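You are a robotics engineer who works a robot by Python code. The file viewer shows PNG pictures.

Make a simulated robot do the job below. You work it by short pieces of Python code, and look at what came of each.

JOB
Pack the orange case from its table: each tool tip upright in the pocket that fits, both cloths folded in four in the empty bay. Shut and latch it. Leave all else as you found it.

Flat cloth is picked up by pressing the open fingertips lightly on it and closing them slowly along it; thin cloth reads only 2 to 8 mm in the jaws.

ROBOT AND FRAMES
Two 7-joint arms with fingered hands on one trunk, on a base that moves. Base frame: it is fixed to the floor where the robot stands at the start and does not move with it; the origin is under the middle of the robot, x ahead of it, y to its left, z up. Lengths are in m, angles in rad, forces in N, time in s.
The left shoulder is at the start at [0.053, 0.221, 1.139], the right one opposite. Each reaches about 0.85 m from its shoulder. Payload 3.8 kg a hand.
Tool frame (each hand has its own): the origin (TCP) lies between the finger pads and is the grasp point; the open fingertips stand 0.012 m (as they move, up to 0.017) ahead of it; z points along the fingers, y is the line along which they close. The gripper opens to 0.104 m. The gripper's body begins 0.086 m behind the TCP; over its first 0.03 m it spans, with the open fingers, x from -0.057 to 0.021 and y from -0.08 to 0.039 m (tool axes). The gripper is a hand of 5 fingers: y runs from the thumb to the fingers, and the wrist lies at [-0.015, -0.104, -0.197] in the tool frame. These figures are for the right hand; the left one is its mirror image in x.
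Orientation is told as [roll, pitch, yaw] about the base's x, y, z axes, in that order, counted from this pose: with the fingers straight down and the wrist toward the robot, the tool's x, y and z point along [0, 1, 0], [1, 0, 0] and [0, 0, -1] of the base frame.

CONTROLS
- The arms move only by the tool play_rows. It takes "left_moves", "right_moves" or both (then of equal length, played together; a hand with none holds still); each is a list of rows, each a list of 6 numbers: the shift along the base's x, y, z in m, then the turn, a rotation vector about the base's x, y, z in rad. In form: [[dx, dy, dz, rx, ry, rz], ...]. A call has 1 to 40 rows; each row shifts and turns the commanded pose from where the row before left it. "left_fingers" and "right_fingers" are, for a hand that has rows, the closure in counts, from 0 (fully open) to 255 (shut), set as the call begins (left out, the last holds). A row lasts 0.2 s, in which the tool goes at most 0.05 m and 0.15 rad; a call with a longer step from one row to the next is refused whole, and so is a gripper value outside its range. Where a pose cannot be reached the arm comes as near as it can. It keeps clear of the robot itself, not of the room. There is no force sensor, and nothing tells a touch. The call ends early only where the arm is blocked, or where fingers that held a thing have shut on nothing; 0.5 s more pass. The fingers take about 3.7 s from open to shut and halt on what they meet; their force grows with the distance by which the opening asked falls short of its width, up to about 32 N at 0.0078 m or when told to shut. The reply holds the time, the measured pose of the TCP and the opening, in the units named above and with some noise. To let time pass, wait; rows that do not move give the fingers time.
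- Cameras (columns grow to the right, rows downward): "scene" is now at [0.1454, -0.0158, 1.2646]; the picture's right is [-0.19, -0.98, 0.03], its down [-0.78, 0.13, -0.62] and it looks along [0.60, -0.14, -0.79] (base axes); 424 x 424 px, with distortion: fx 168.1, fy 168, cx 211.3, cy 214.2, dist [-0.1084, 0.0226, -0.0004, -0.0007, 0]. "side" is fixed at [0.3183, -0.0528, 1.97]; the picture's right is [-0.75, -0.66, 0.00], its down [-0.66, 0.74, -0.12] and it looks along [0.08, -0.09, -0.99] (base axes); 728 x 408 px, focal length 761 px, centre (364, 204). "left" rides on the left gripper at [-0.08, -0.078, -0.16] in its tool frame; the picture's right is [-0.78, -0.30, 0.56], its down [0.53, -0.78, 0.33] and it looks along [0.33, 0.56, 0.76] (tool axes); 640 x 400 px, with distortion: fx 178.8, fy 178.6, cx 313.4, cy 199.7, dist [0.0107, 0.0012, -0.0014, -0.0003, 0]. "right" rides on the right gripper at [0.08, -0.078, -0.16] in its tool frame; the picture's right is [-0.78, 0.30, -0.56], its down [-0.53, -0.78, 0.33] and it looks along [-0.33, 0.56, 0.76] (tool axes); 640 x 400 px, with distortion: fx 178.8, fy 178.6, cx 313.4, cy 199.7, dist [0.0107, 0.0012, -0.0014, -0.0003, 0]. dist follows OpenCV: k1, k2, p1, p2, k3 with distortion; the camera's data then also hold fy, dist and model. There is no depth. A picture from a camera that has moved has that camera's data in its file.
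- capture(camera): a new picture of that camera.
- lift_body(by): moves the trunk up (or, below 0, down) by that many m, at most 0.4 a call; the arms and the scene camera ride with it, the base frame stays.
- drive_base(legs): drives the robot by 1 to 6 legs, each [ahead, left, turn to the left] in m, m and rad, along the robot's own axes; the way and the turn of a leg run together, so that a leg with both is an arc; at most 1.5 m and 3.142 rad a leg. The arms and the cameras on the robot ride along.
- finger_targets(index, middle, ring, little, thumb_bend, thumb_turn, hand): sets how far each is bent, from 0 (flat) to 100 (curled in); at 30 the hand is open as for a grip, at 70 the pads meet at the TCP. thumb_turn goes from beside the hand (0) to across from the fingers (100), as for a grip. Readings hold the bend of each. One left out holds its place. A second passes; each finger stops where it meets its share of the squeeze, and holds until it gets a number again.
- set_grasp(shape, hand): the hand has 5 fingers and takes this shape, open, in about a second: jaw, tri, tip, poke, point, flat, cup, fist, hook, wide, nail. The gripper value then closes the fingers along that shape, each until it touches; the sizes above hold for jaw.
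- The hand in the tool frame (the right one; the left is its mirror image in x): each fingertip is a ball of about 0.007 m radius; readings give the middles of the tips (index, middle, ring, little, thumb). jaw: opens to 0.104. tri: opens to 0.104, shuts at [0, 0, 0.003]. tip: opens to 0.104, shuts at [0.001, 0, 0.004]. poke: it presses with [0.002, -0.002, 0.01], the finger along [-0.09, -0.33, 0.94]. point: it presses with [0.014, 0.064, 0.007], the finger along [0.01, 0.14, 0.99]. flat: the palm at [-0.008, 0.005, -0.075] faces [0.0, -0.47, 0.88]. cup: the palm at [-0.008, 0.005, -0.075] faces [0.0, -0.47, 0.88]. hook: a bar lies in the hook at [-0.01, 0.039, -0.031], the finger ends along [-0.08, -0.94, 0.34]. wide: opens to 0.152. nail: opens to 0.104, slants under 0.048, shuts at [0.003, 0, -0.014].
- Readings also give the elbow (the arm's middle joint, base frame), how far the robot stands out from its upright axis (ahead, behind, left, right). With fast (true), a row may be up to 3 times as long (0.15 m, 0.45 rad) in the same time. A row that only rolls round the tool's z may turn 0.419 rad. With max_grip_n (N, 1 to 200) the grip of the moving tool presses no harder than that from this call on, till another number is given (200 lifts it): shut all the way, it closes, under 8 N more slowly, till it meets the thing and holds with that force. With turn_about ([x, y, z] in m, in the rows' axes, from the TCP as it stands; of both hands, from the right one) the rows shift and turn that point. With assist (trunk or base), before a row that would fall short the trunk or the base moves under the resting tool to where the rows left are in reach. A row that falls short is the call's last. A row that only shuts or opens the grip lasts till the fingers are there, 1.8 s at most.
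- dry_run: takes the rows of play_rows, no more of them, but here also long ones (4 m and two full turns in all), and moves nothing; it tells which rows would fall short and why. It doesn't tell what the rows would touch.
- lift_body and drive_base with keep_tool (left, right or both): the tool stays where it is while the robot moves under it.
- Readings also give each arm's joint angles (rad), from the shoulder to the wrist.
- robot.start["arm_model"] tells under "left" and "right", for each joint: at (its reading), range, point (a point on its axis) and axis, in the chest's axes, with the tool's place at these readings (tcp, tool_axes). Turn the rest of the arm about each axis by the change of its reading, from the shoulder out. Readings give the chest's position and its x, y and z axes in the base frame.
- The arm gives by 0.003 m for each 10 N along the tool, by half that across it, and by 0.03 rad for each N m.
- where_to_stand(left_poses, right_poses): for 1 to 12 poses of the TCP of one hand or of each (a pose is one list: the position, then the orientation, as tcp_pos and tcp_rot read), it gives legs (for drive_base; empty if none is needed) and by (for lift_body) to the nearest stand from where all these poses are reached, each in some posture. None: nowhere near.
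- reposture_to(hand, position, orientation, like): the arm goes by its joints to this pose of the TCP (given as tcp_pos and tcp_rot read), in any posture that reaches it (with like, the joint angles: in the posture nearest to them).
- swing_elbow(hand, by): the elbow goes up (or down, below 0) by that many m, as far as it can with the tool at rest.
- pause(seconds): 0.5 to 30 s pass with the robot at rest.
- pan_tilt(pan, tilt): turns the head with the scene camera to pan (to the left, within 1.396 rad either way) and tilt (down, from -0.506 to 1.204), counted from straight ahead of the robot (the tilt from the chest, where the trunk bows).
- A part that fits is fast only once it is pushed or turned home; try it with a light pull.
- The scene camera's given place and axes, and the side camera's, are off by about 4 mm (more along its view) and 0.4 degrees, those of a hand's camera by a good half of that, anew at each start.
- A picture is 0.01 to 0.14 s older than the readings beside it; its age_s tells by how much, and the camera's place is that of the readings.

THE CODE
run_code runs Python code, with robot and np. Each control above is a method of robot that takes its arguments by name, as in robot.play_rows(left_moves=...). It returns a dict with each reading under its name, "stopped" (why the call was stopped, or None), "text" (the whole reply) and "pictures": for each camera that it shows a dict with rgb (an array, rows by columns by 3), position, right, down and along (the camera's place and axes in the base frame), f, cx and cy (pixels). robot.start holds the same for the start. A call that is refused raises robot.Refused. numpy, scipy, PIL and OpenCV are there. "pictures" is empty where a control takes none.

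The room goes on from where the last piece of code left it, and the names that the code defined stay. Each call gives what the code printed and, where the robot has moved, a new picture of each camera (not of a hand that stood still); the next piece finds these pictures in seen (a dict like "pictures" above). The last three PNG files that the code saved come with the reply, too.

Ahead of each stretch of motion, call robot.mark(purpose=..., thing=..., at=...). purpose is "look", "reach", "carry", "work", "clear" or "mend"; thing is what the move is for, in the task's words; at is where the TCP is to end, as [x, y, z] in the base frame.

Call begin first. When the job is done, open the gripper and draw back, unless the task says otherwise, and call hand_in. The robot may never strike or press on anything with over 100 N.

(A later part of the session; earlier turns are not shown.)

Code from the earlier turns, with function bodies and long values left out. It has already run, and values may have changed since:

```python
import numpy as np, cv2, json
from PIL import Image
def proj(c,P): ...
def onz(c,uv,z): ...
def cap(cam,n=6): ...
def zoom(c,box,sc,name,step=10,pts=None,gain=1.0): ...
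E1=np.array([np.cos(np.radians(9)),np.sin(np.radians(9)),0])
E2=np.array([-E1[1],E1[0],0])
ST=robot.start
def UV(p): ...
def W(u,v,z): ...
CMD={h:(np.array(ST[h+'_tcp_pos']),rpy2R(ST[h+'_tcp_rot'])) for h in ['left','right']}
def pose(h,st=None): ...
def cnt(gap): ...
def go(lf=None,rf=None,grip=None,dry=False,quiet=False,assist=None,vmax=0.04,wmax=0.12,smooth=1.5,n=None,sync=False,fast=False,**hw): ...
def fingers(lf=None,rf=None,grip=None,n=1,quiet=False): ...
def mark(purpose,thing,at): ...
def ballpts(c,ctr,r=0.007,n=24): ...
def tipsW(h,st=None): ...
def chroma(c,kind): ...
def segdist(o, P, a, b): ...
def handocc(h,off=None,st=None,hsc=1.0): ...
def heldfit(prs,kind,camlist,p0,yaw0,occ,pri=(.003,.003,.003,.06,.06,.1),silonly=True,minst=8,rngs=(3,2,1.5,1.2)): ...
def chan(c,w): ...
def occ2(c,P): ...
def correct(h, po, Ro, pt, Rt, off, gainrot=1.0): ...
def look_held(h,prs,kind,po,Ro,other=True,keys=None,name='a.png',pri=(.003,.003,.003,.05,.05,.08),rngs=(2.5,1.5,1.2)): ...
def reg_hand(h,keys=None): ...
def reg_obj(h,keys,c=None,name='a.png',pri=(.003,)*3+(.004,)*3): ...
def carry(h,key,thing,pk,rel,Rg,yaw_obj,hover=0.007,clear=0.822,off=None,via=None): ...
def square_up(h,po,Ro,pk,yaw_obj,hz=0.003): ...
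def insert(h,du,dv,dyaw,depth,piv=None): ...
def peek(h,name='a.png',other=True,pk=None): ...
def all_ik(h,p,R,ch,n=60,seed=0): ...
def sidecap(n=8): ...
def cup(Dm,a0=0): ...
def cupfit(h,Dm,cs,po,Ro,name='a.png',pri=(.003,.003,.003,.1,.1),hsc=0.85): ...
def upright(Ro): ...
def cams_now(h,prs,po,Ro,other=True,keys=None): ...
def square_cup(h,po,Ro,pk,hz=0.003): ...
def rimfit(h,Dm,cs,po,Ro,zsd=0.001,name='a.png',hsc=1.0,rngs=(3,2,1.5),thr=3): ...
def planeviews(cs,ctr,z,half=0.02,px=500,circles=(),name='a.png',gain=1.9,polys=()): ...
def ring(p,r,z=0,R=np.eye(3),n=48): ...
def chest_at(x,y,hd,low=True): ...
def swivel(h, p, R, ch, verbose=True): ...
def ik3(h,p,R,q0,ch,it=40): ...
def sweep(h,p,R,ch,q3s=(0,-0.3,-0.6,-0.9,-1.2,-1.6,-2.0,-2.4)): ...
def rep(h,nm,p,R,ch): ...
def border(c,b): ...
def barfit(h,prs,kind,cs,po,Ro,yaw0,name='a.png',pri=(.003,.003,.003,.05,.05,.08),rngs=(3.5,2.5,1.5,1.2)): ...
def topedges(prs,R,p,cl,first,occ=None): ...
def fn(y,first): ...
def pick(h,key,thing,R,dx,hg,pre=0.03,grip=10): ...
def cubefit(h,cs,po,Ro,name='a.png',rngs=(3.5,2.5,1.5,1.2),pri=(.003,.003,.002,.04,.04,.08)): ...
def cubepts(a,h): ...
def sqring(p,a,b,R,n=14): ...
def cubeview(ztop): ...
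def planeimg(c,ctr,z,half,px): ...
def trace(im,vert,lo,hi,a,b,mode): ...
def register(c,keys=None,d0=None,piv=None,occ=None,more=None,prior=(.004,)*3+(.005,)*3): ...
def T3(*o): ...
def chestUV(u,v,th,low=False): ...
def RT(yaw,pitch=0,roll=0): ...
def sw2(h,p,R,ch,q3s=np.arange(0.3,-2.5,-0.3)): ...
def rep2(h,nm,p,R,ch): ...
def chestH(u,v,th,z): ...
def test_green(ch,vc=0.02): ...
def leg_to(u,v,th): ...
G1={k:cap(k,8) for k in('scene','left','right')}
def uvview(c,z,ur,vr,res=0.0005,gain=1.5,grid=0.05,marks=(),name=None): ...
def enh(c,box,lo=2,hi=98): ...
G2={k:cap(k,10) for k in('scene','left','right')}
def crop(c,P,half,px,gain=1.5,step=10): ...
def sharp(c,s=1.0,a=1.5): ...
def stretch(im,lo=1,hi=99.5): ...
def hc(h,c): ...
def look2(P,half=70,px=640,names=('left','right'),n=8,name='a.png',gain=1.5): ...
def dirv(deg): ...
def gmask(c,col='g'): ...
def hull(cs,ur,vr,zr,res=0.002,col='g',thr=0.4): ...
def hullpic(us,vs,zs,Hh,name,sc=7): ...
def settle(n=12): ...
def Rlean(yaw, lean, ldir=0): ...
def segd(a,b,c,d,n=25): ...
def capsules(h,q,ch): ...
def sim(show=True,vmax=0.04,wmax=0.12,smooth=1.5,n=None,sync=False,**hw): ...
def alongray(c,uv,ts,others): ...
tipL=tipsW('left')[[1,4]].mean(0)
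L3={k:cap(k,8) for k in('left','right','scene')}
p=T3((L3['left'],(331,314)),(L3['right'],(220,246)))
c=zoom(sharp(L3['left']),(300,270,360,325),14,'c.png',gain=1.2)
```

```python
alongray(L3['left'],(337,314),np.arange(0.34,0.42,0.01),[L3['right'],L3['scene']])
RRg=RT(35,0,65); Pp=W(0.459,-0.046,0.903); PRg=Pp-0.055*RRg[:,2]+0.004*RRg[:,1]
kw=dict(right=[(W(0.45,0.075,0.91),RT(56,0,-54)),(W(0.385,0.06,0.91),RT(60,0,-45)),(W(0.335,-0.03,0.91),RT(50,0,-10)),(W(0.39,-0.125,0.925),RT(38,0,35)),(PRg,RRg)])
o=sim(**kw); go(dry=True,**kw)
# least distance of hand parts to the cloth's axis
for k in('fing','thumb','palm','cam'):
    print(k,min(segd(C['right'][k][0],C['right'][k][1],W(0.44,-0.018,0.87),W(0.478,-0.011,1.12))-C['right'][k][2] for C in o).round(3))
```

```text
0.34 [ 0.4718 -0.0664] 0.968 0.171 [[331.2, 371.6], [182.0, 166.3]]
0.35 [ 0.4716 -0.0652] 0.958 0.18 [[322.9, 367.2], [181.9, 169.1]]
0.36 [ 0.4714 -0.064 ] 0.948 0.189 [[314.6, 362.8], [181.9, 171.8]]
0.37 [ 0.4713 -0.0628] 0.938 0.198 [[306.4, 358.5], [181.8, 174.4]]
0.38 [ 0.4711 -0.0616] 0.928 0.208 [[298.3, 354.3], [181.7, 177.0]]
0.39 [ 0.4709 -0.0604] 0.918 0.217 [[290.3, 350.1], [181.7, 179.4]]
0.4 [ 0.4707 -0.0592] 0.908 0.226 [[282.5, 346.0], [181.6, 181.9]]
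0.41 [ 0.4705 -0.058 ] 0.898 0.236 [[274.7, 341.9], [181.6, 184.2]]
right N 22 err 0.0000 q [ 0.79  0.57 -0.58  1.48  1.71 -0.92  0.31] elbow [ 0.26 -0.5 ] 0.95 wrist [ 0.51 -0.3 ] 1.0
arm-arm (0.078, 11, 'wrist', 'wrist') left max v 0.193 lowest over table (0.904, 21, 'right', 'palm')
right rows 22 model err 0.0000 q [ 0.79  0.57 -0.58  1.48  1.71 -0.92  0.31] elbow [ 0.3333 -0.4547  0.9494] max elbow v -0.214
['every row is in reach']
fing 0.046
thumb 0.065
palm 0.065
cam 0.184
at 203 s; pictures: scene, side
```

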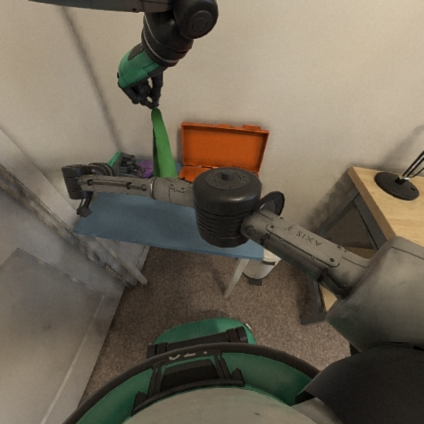

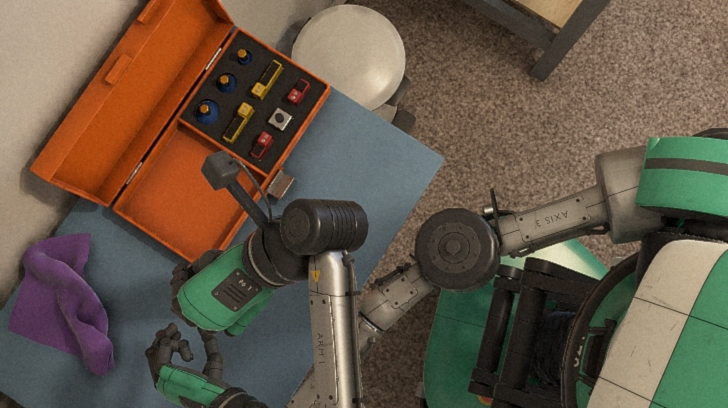

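```python
PRg=Pp-0.068*RRg[:,2]+0.004*RRg[:,1]-[0,0,0.008]
kw=dict(right=[(W(0.45,0.075,0.91),RT(56,0,-54)),(W(0.385,0.06,0.91),RT(60,0,-45)),(W(0.335,-0.03,0.91),RT(50,0,-10)),(W(0.39,-0.135,0.925),RT(38,0,35)),(PRg,RRg)])
mark('reach','green cloth',Pp)
go(**kw)
L4={k:(sidecap(4) if k=='side' else cap(k,6)) for k in('left','right','scene','side')}
for h in('left','right'): L4[h]=hc(h,L4[h])
a=zoom(sharp(L4['right']),(190,150,360,300),6,'a.png',gain=1.7)
b=zoom(sharp(L4['scene']),(140,145,215,225),10,'b.png',gain=1.5)
c=zoom(sharp(L4['left']),(295,260,385,360),8,'c.png',gain=1.3)
```

```text
right tcp [ 0.5061 -0.0143  0.9236] uv [ 0.4976 -0.0933] rpy [64.9 -0.6 43.7] err mm [-0.1  0.9 -0.1] gap 0.0242 elb [ 0.331  -0.4551  0.948 ] v=-0.501 q [0.778, 0.564, -0.546, 1.463, 1.719, -0.932, 0.272]
t 207.3 chest [-0.0206, -0.2251, 1.1449] base [-0.0352, -0.2312, 0.468] stopped: None
at 207 s; pictures: scene, right, side, a.png, b.png, c.png
```

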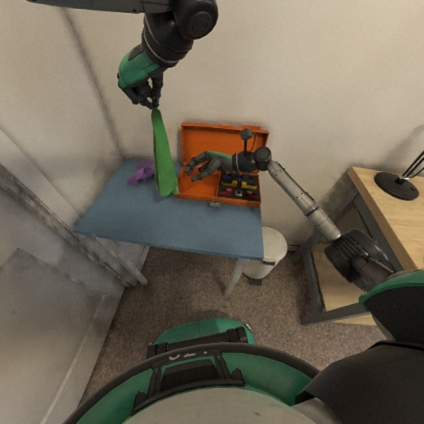

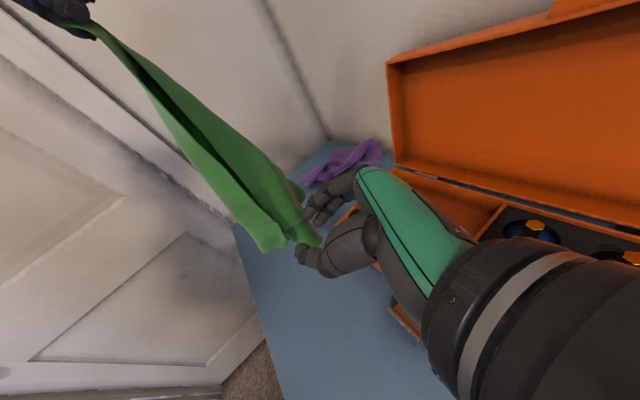

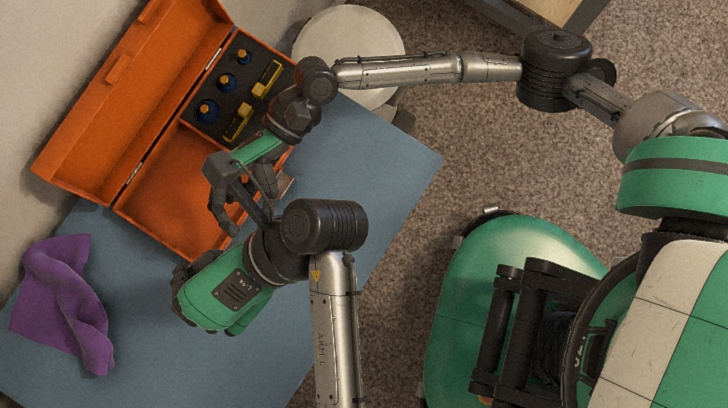

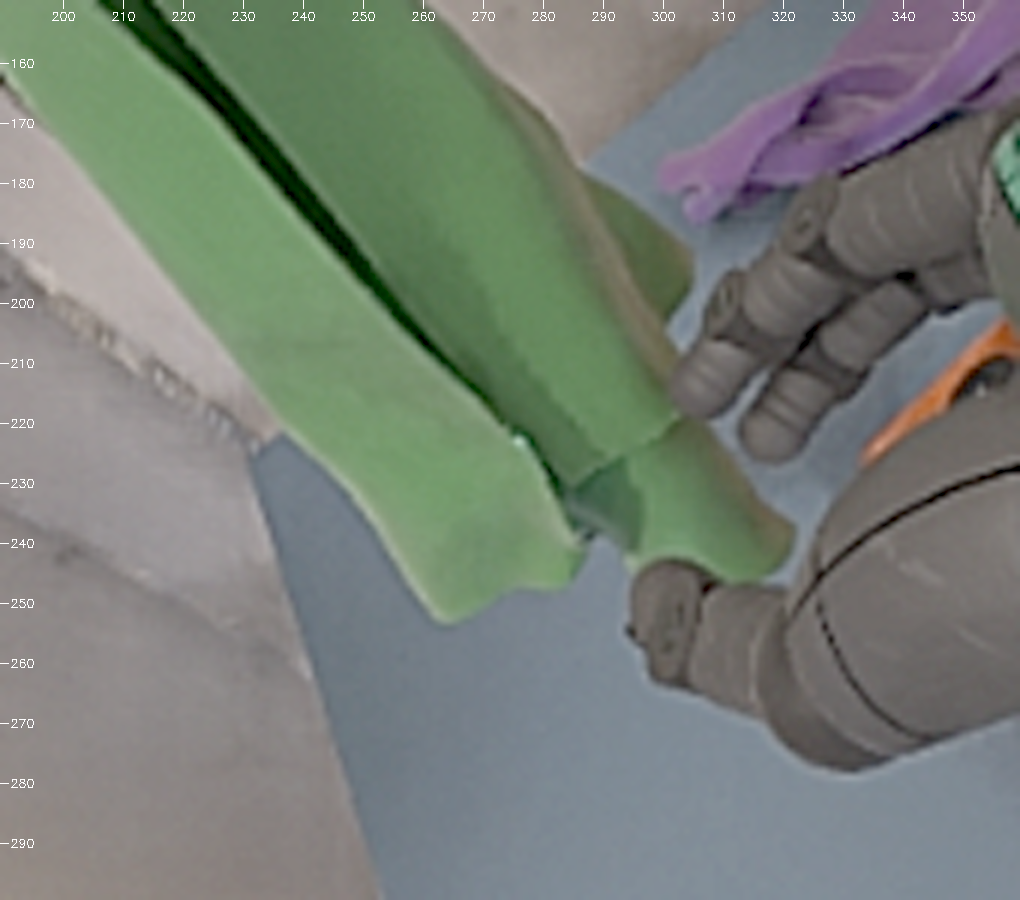

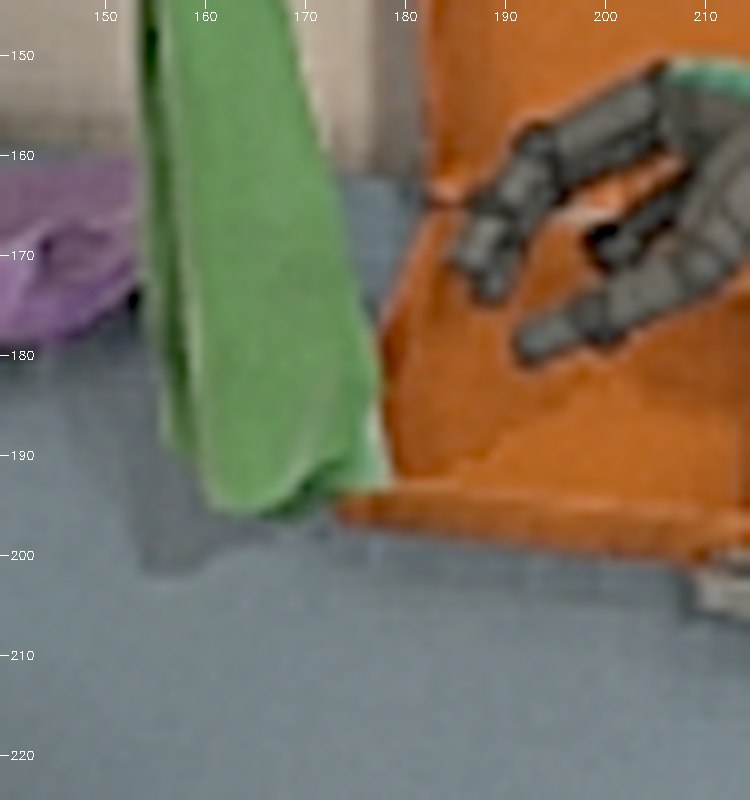

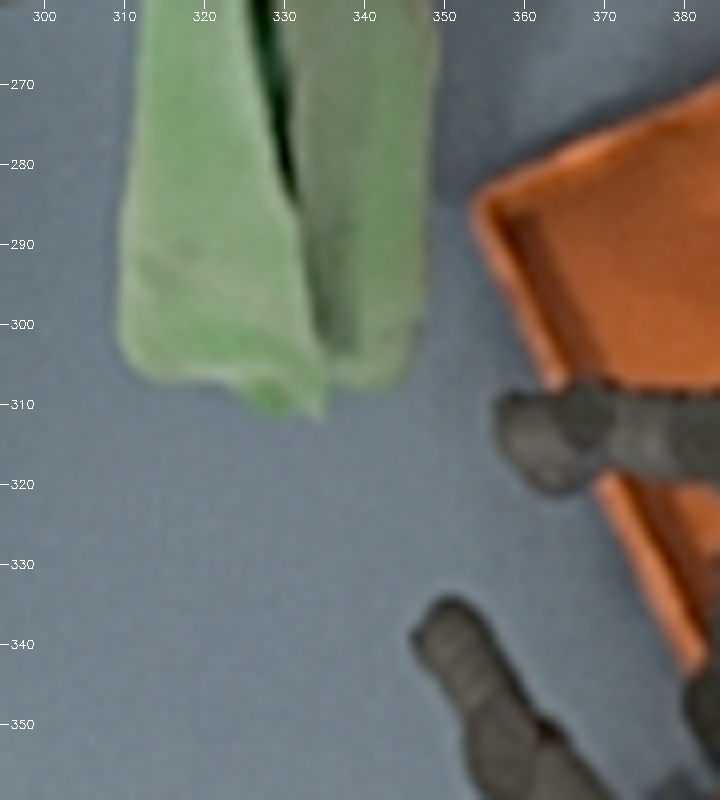

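```python
RAW={k:cap(k,8) for k in('left','right','scene')}
tw=tipsW('right')[[0,1,4]]
for k in RAW: print(k,proj(RAW[k],tw).round(1).tolist())
a=zoom(sharp(RAW['right']),(250,195,335,270),11,'a.png',gain=1.5,pts=proj(RAW['right'],tw))
b=zoom(sharp(RAW['scene']),(155,160,205,205),15,'b.png',gain=1.5,pts=proj(RAW['scene'],tw))
c=zoom(sharp(RAW['left']),(305,285,380,350),11,'c.png',gain=1.3,pts=proj(RAW['left'],tw))
```

```text
left [[362.8, 315.5], [366.6, 319.8], [354.4, 342.7]]
right [[307.8, 214.7], [320.4, 222.9], [303.2, 251.8]]
scene [[188.8, 169.6], [191.4, 173.1], [195.5, 178.4]]
at 207 s; pictures: a.png, b.png, c.png
```

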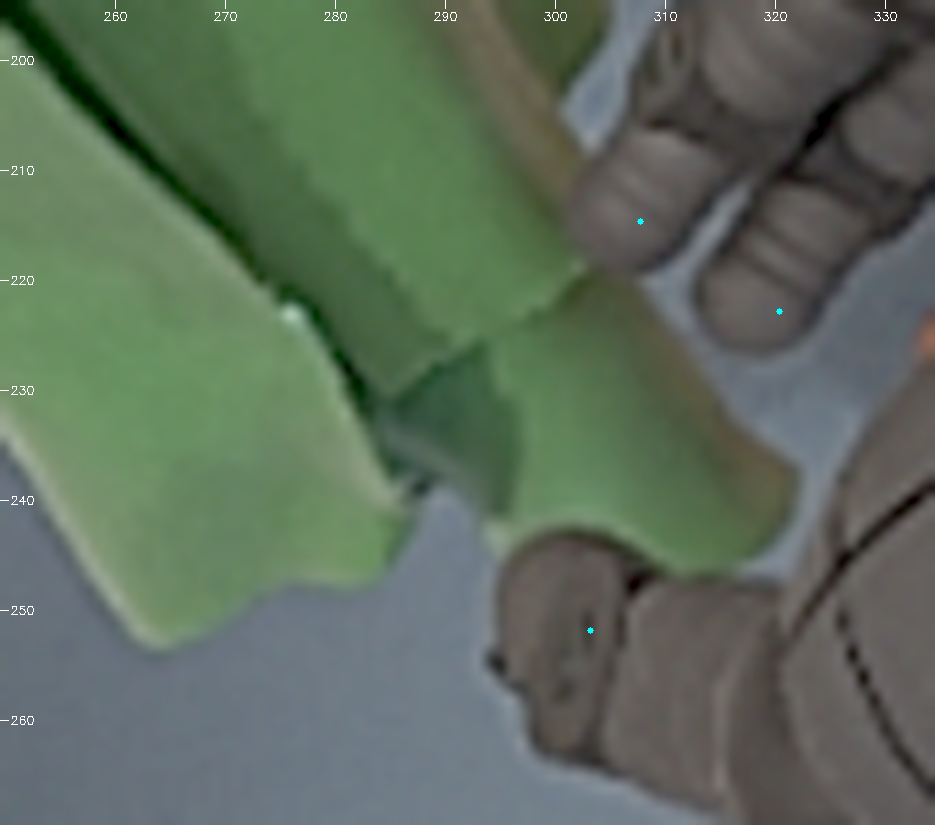

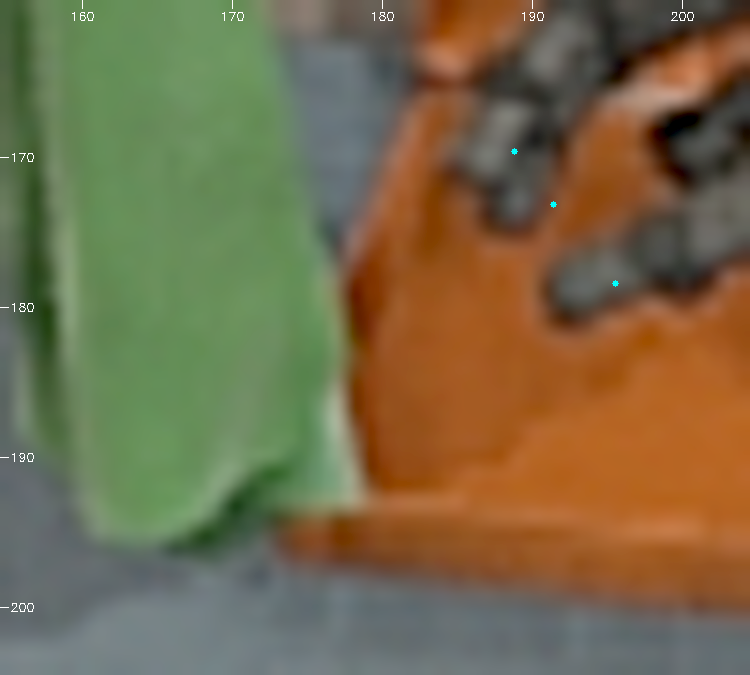

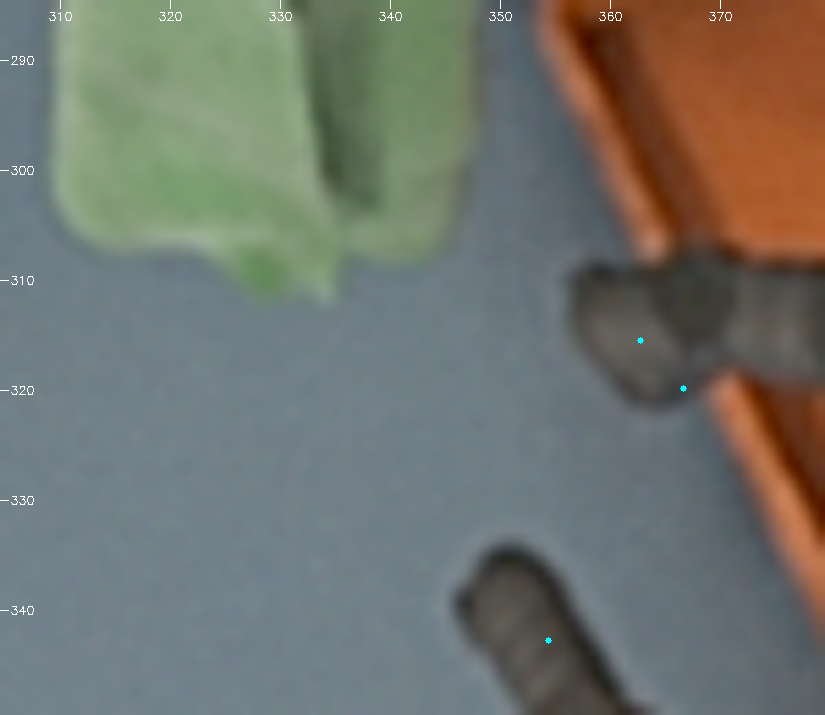

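```python
PO={'right':np.array([1.5,1.2]),'left':np.array([3,3.5]),'scene':np.array([2.3,0])}
def TT(cs,**o):
    p=T3(*[(cs[k],np.array(uv)+PO.get(k,0)) for k,uv in o.items()]); return p
pc=TT(RAW,right=(287,241),left=(334.3,312),scene=(178.5,193.3)); print(np.linalg.norm(pc-tipL))
ph=TT(RAW,right=(283,247.5),left=(328.5,311.5),scene=(175,193.5))
pr=TT(RAW,right=(264,253.5),left=(311,305),scene=(163,196))
print('edge'); alongray(RAW['right'],np.array([277,224])+PO['right'],np.arange(0.21,0.26,0.01),[RAW['left'],RAW['scene']])
print('hem of inner sheet'); alongray(RAW['right'],np.array([292,226])+PO['right'],np.arange(0.21,0.28,0.01),[RAW['left'],RAW['scene']])
print(UV(RAW['right']['position']),RAW['right']['position'][2])
```

```text
[ 0.4639 -0.0502] 0.879 [8.3, 2.4, 3.4]
0.2537275314752238
[ 0.4549 -0.0448] 0.878 [4.4, 1.7, 1.7]
[ 0.4275 -0.0199] 0.882 [0.6, 3.1, 2.0]
edge
0.21 [ 0.4769 -0.0622] 0.937 0.199 [[341.9, 313.9], [182.1, 173.7]]
0.22 [ 0.4761 -0.0542] 0.931 0.203 [[339.7, 309.6], [179.7, 175.1]]
0.23 [ 0.4752 -0.0463] 0.925 0.207 [[337.6, 305.6], [177.4, 176.6]]
0.24 [ 0.4744 -0.0383] 0.919 0.212 [[335.7, 301.9], [175.1, 178.0]]
0.25 [ 0.4736 -0.0304] 0.913 0.217 [[333.8, 298.3], [172.9, 179.4]]
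0.26 [ 0.4728 -0.0224] 0.907 0.222 [[332.1, 295.0], [170.7, 180.8]]
hem of inner sheet
0.21 [ 0.4876 -0.0701] 0.926 0.211 [[349.9, 317.3], [185.7, 174.5]]
0.22 [ 0.4873 -0.0626] 0.92 0.216 [[347.8, 313.1], [183.5, 176.0]]
0.23 [ 0.487 -0.055] 0.913 0.22 [[345.9, 309.2], [181.4, 177.4]]
0.24 [ 0.4866 -0.0475] 0.907 0.225 [[344.1, 305.6], [179.3, 178.9]]
0.25 [ 0.4863 -0.0399] 0.9 0.231 [[342.3, 302.1], [177.3, 180.2]]
0.26 [ 0.486  -0.0323] 0.894 0.236 [[340.7, 298.8], [175.3, 181.6]]
0.27 [ 0.4857 -0.0248] 0.887 0.242 [[339.2, 295.7], [173.4, 182.9]]
0.28 [ 0.4854 -0.0172] 0.88 0.249 [[337.7, 292.8], [171.5, 184.3]]
[ 0.4943 -0.2289] 1.0634999999999997
at 207 s; pictures: none, as the robot has not moved
```

```python
pc=TT(RAW,right=(287,241),left=(334.3,312)); print(np.linalg.norm(pc-tipL),proj(RAW['scene'],pc)-PO['scene'])
ph=TT(RAW,right=(283,247.5),left=(328.5,311.5)); print(np.linalg.norm(ph-tipL),proj(RAW['scene'],ph)-PO['scene'])
ph=TT(RAW,right=(274,247.5),left=(322,306.5)); print(np.linalg.norm(ph-tipL),proj(RAW['scene'],ph)-PO['scene'])
pr=TT(RAW,right=(264,253.5),left=(311,305)); print(np.linalg.norm(pr-tipL),proj(RAW['scene'],pr)-PO['scene'])
pd=TT(RAW,right=(321,240),left=(344,306)); print(np.linalg.norm(pd-tipL),proj(RAW['scene'],pd)-PO['scene'])
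```

```text
[ 0.4686 -0.0567] 0.902 [0.4, 0.3]
0.2318905959105985 [[178.6296 183.8772]]
[ 0.4581 -0.0508] 0.893 [0.3, 0.2]
0.24041840730267358 [[176.3651 187.9729]]
[ 0.4488 -0.0388] 0.893 [0.1, 0.1]
0.23939686402271126 [[171.948 189.499]]
[ 0.4296 -0.0269] 0.887 [0.7, 0.4]
0.24739086603343047 [[166.9645 194.6762]]
[ 0.497  -0.0466] 0.844 [2.8, 2.5]
0.28769960328842104 [[179.5511 190.5701]]
at 207 s; pictures: none, as the robot has not moved
```

```python
RRg=RT(15,-8,78)
def fromF(F,R,yf=0.0155): return F-yf*R[:,1]-0.004*R[:,2]
wps=[(fromF(W(0.490,-0.080,0.888),RRg),RRg),(fromF(W(0.479,-0.054,0.892),RRg),None,0.01),(fromF(W(0.471,-0.042,0.906),RRg),None,0.008)]
o=sim(right=wps)
go(right=wps,rf=cnt(0.017))
RAW={k:cap(k,4) for k in('left','right','scene')}
tw=tipsW('right')[[0,1,4]]
a=zoom(sharp(RAW['right']),(260,195,345,275),11,'a.png',gain=1.5,pts=proj(RAW['right'],tw)-PO['right'])
b=zoom(sharp(RAW['scene']),(155,160,205,205),15,'b.png',gain=1.5,pts=proj(RAW['scene'],tw)-PO['scene'])
c=zoom(sharp(RAW['left']),(295,275,370,340),11,'c.png',gain=1.3,pts=proj(RAW['left'],tw)-PO['left'])
```

```text
right N 11 err 0.0000 q [ 0.53  0.58 -0.61  1.78  1.22 -0.5   1.02] elbow [ 0.21 -0.52] 0.91 wrist [ 0.41 -0.26] 0.95
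arm-arm (0.172, 10, 'thumb', 'cam') left max v 0.193 lowest over table (0.851, 5, 'right', 'palm')
right tcp [0.4592 0.0232 0.9091] uv [ 0.4572 -0.0489] rpy [78.   7.6 23.6] err mm [-0.2  0.8  0.1] gap 0.0167 elb [ 0.2849 -0.482   0.9119] v=-0.521 q [0.536, 0.579, -0.618, 1.791, 1.197, -0.487, 1.044]
t 209.9 chest [-0.0205, -0.225, 1.1443] base [-0.0352, -0.2312, 0.468] stopped: None
at 211 s; pictures: scene, right, side, a.png, b.png, c.png
```

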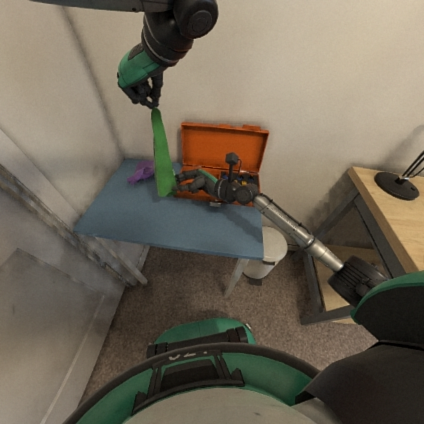

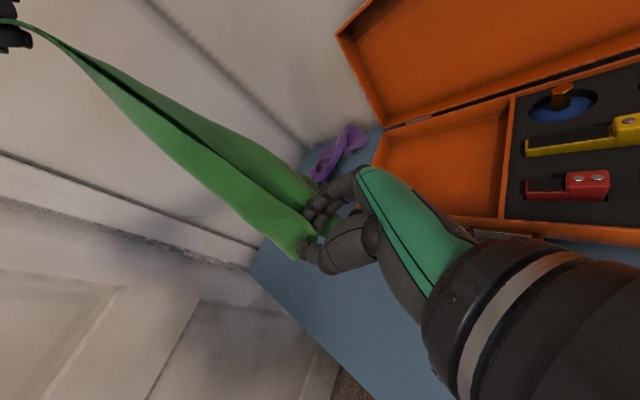

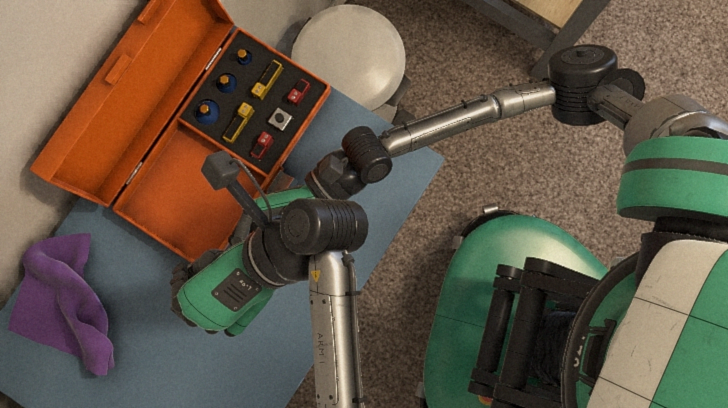

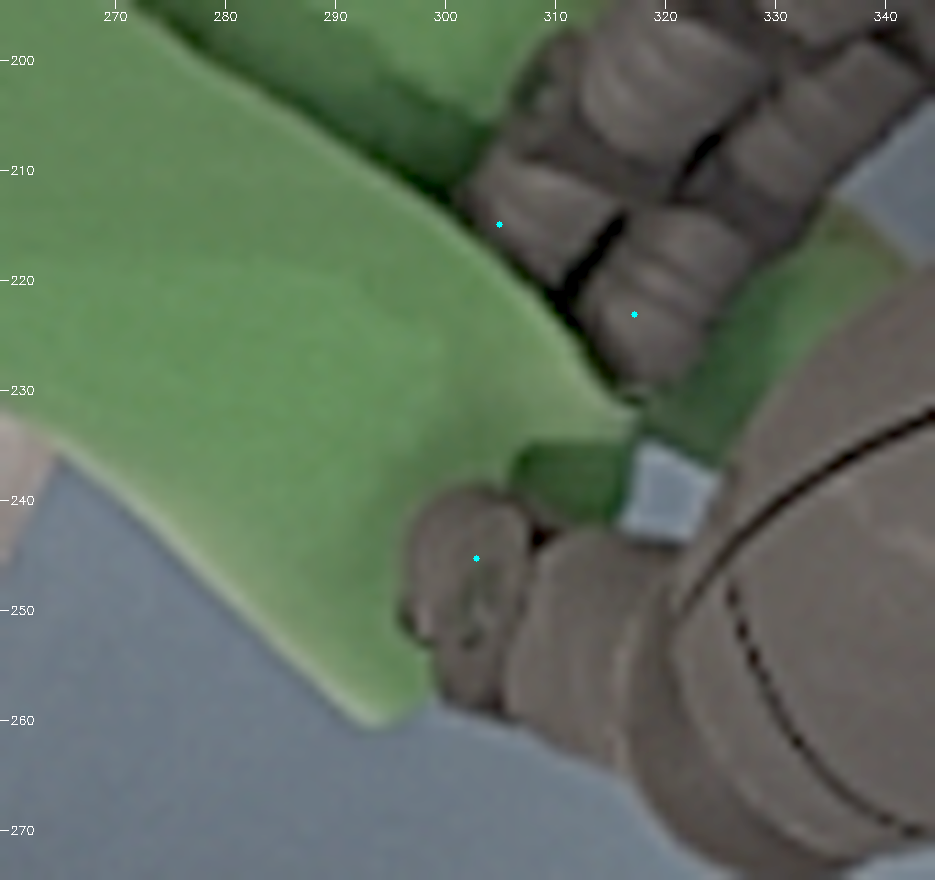

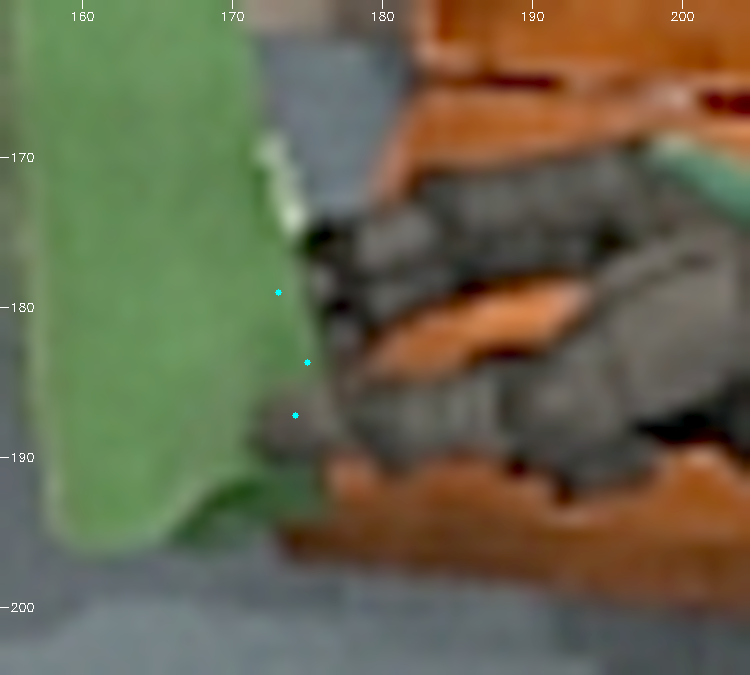

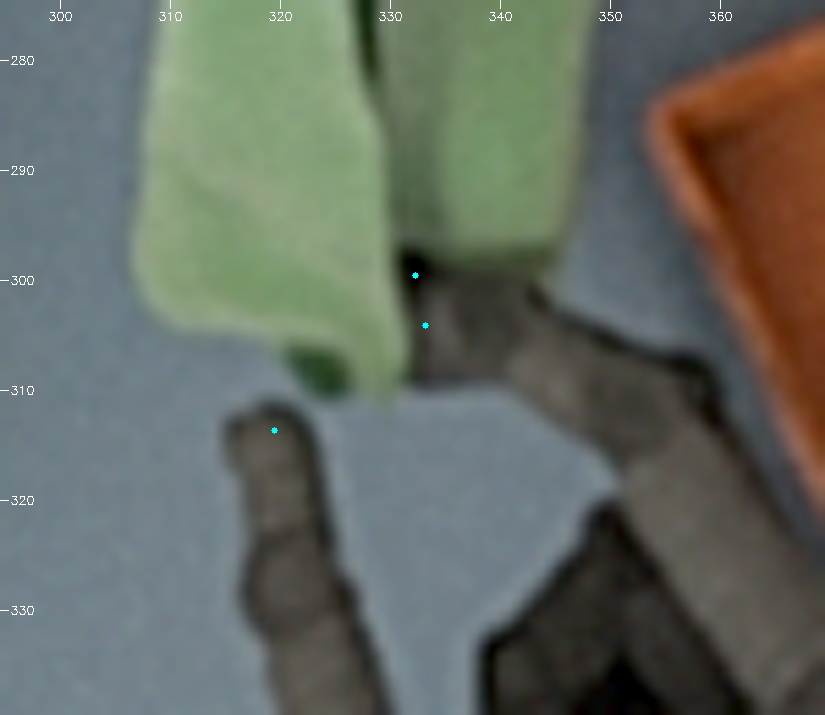

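```python
pg=CMD['right'][0]+0.0065*(E1*-0.15+E2*0.85+np.array([0,0,0.5]))
mark('work','green cloth',pg)
go(right=[(pg,None,0.004)],quiet=True)
fingers(rf=255,grip=7)
RAW={k:cap(k,3) for k in('left','right','scene')}
tw=tipsW('right')[[0,1,4]]
a=zoom(sharp(RAW['right']),(260,195,345,275),9,'a.png',gain=1.5)
c=zoom(sharp(RAW['left']),(295,275,370,340),9,'c.png',gain=1.3)
b=zoom(sharp(RAW['scene']),(150,160,200,205),12,'b.png',gain=1.5)
```

```text
right gap 0.0 bend [69.0, 70.0, 97.0, 99.0, 70.0, 100.0] tips [[0.0094, 0.0028, 0.0044], [-0.0085, 0.0041, 0.0058], [-0.0249, -0.0081, -0.0595], [-0.036, -0.0083, -0.0652], [0.0005, -0.0085, 0.0037]] err [-0.1  0.3  0.3] t 214.0 None
at 214 s; pictures: scene, right, side, a.png, c.png, b.png
```

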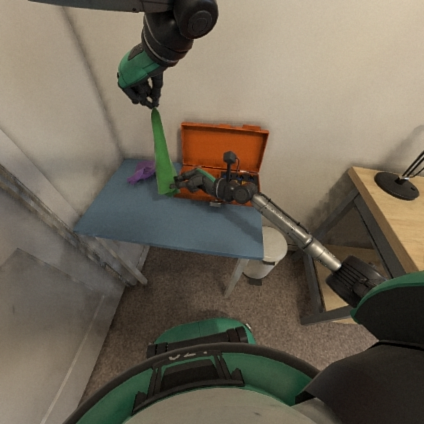

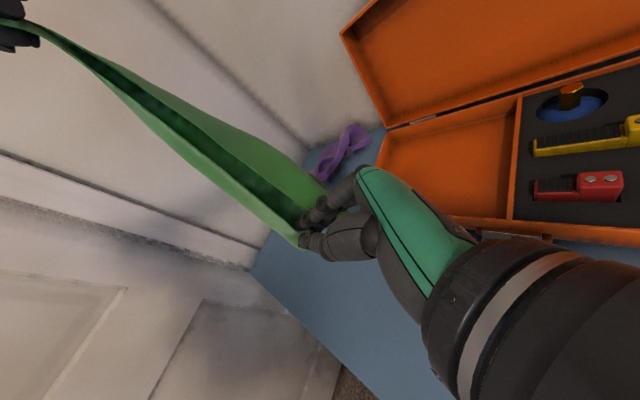

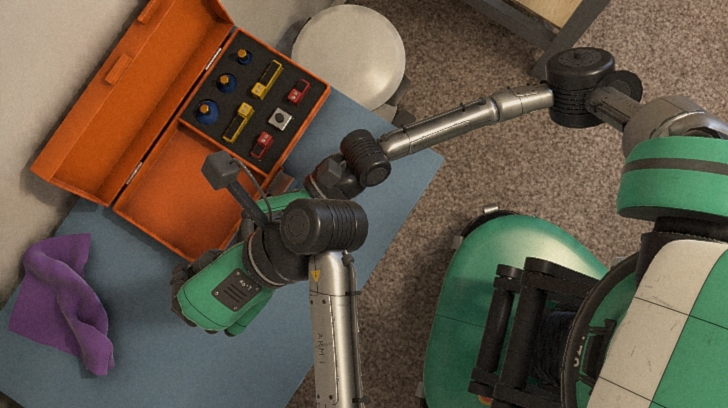

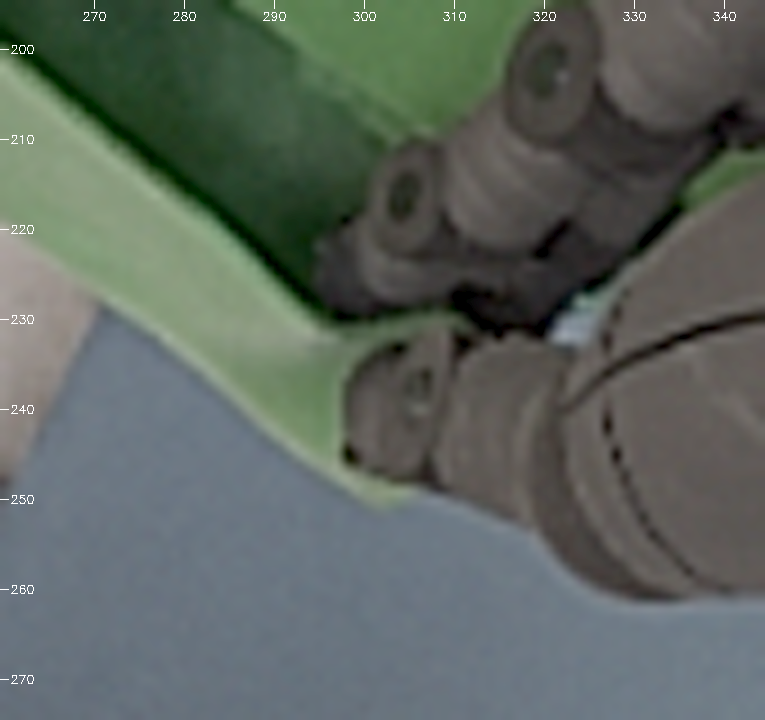

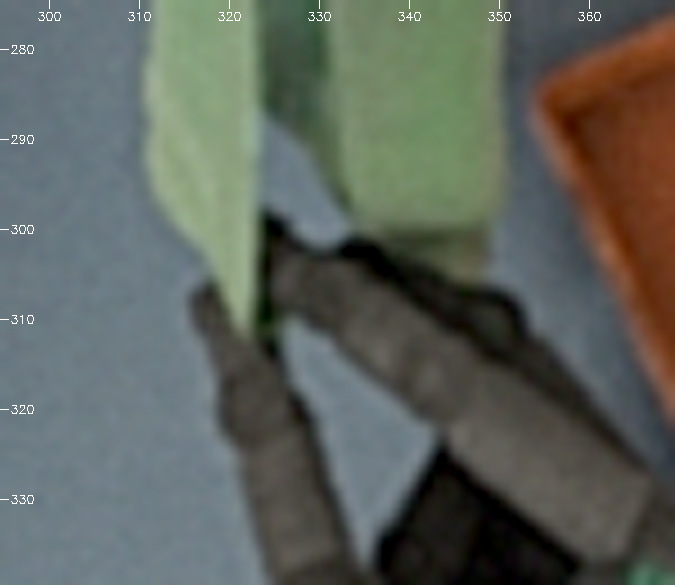

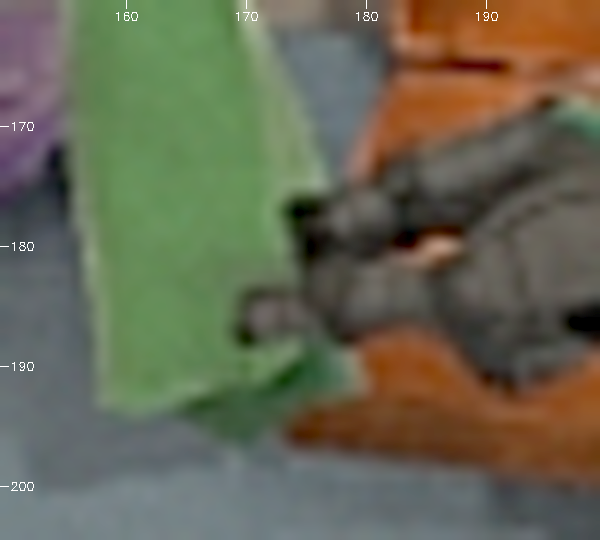

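```python
from scipy.spatial.transform import Rotation as Rot, Slerp
def slerp(A,B,t): return Slerp([0,1],Rot.from_matrix([A,B]))(t).as_matrix()
def swing(c1,d1,L1_,RL1,RR1,n=6):
    pl,pr=CMD['left'][0],CMD['right'][0]; c0=(pl+pr)/2; L0_=np.linalg.norm(pl-pr); d0=(pl-pr)/L0_; wl=[];wr=[]
    for t in np.linspace(0,1,n+1)[1:]:
        d=d0*(1-t)+d1*t; d/=np.linalg.norm(d); c=c0+(c1-c0)*t; Ls=L0_+(L1_-L0_)*min(1,3*t)
        wl.append((c+d*Ls/2,slerp(CMD['left'][1],RL1,t))); wr.append((c-d*Ls/2,slerp(CMD['right'][1],RR1,t)))
    print('grip distance now',L0_.round(4)); return dict(left=wl,right=wr,sync=True)
kw=swing(W(0.44,0.01,1.035),E2,0.212,RT(-15,20,-12),RT(20,20,15))
o=sim(vmax=0.02,wmax=0.1,**kw); go(dry=True,vmax=0.02,wmax=0.1,**kw)
```

```text
grip distance now 0.2265
left N 19 err 0.0000 q [ 2.01  1.13 -1.81  1.78  1.91 -0.57 -0.02] elbow [-0.02  0.29] 1.18 wrist [0.3  0.21] 1.18
right N 19 err 0.0000 q [ 1.09  0.61 -0.81  2.21  0.49 -1.48  1.11] elbow [ 0.3 -0.5] 1.01 wrist [ 0.31 -0.21] 1.17
arm-arm (0.144, 10, 'cam', 'cam') left max v 0.366 lowest over table (0.873, 0, 'right', 'palm')
left rows 19 model err 0.0000 q [ 2.01  1.13 -1.81  1.78  1.91 -0.57 -0.02] elbow [-0.0683  0.2808  1.1751] max elbow v 0.288
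right rows 19 model err 0.0000 q [ 1.09  0.61 -0.81  2.21  0.49 -1.48  1.11] elbow [ 0.3734 -0.4426  1.0057] max elbow v -0.496
['every row is in reach']
at 214 s; pictures: scene, side
```

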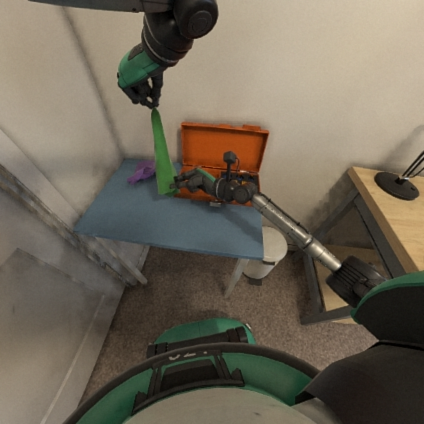

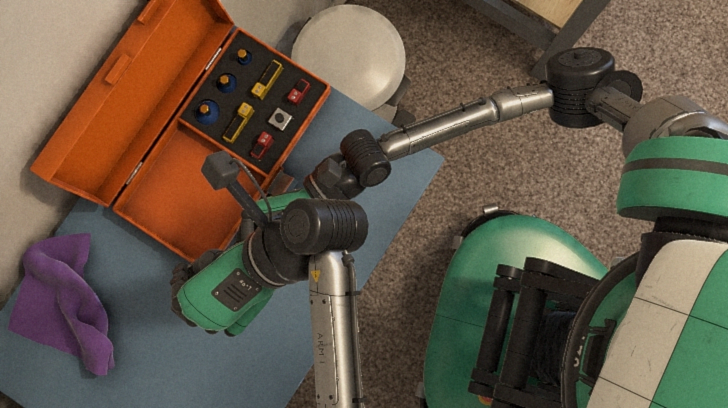

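```python
cs=G1['scene']
zoom(cs,(0,130,180,424),4,'a.png',gain=1.7,step=20)
zoom(G2['right'],(0,0,260,260),4,'b.png',gain=1.7,step=20)
```

```text
at 214 s; pictures: a.png, b.png
```

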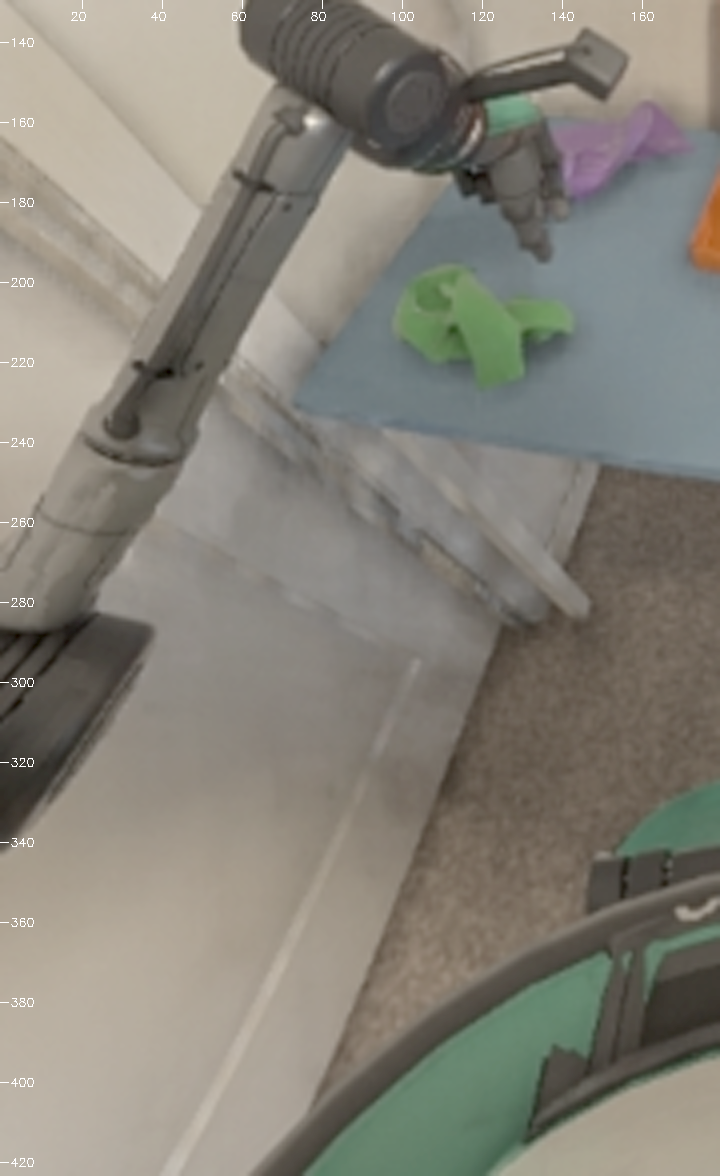

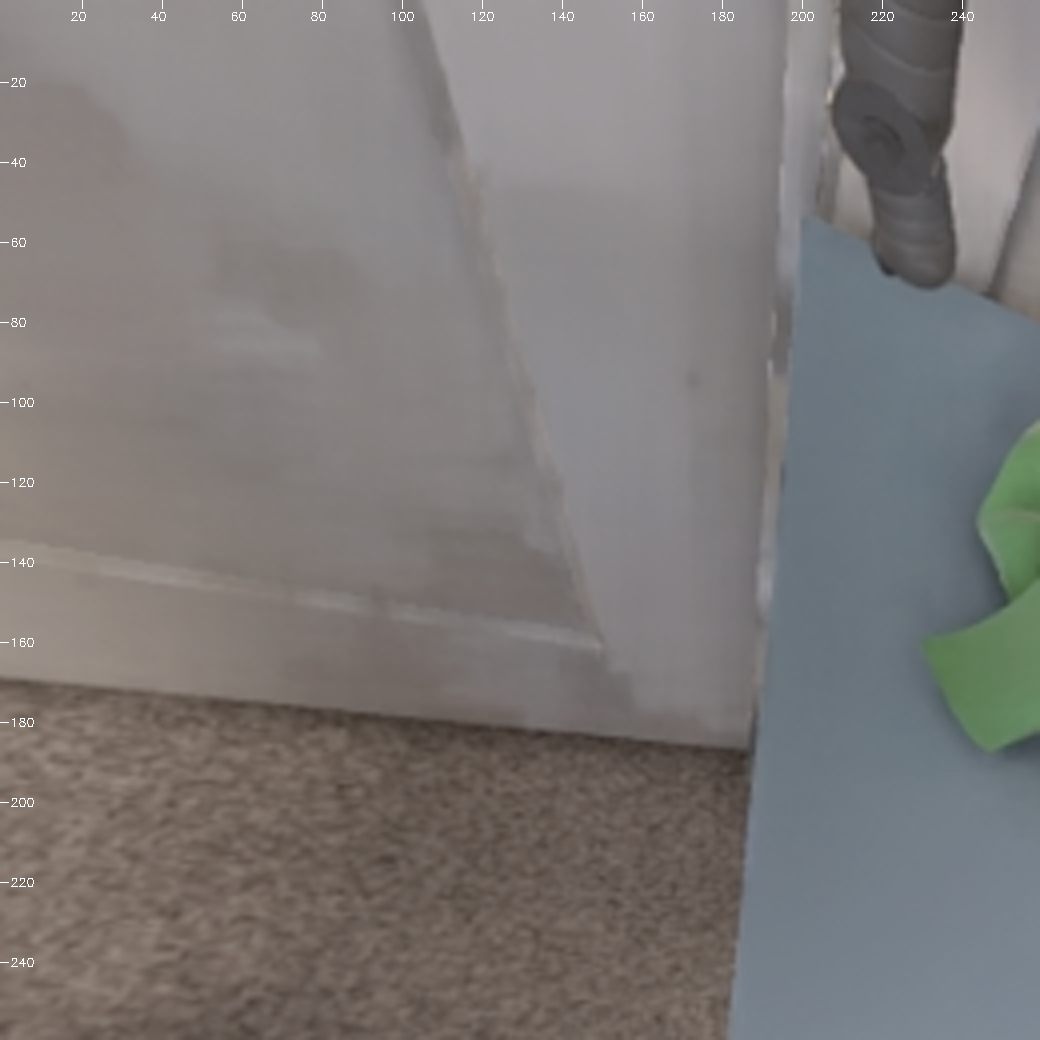

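```python
for uv in[(123,287),(108,330),(92,370),(78,405),(134,285),(150,247)]: print('scene',uv,UV(onz(G1['scene'],np.array(uv,float),0.0)))
for uv in[(0,169),(100,179),(186,186)]: print('right',uv,UV(onz(G2['right'],np.array(uv,float),0.0)))
kw=swing(W(0.46,-0.012,1.035),E2,0.212,RT(0,15,-5),RT(20,20,15))
o=sim(vmax=0.02,wmax=0.1,**kw)
```

```text
scene (123, 287) [[0.3008 0.4488]]
scene (108, 330) [[0.021  0.4379]]
scene (92, 370) [[-0.1884  0.4408]]
scene (78, 405) [[-0.3249  0.4366]]
scene (134, 285) [[0.3288 0.3731]]
scene (150, 247) [[0.647  0.3572]]
right (0, 169) [[-0.1743  0.4323]]
right (100, 179) [[0.0331 0.4304]]
right (186, 186) [[0.3065 0.4358]]
grip distance now 0.2265
left N 17 err 0.0000 q [ 2.13  0.97 -1.89  1.87  1.25 -0.75  0.82] elbow [0.01 0.27] 1.2 wrist [0.31 0.13] 1.2
right N 17 err 0.0000 q [ 1.07  0.69 -0.77  2.2   0.55 -1.41  1.07] elbow [ 0.29 -0.52] 1.01 wrist [ 0.33 -0.24] 1.17
arm-arm (0.102, 15, 'cam', 'cam') left max v 0.350 lowest over table (0.874, 0, 'right', 'palm')
at 214 s; pictures: none, as the robot has not moved
```

```python
mark('work','green cloth',W(0.46,0.094,1.035))
go(vmax=0.02,wmax=0.1,**kw)
print(np.array(ST['left_fingertips'])[[0,1,4]],np.array(ST['right_fingertips'])[[0,1,4]])
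settle(8)
L1=look2(W(0.46,-0.01,0.93),110,names=('left','right','scene','side'),name='b.png',n=3,px=620)
```

```text
left tcp [0.4402 0.1649 1.0353] uv [0.4606 0.094 ] rpy [ -5.  -15.    8.9] err mm [0.6 0.1 0.3] gap 0.0 elb [-0.0291  0.2711  1.2039] v=0.272 q [2.126, 0.97, -1.885, 1.868, 1.253, -0.745, 0.812]
right tcp [ 0.4731 -0.0446  1.0352] uv [ 0.4603 -0.1181] rpy [ 14.9 -20.5  29. ] err mm [ 0.3 -0.   0.2] gap 0.0 elb [ 0.3699 -0.4648  1.009 ] v=-0.517 q [1.058, 0.688, -0.761, 2.201, 0.536, -1.415, 1.065]
t 218.3 chest [-0.0205, -0.2251, 1.1445] base [-0.0352, -0.2312, 0.468] stopped: None
[[-0.0073  0.0017  0.0037]
 [ 0.0085  0.0036  0.0044]
 [ 0.0012 -0.0045  0.0026]] [[ 0.0097  0.0021  0.0045]
 [-0.0085  0.0041  0.0058]
 [ 0.0005 -0.0085  0.0037]]
at 223 s; pictures: scene, right, left, side, b.png
```

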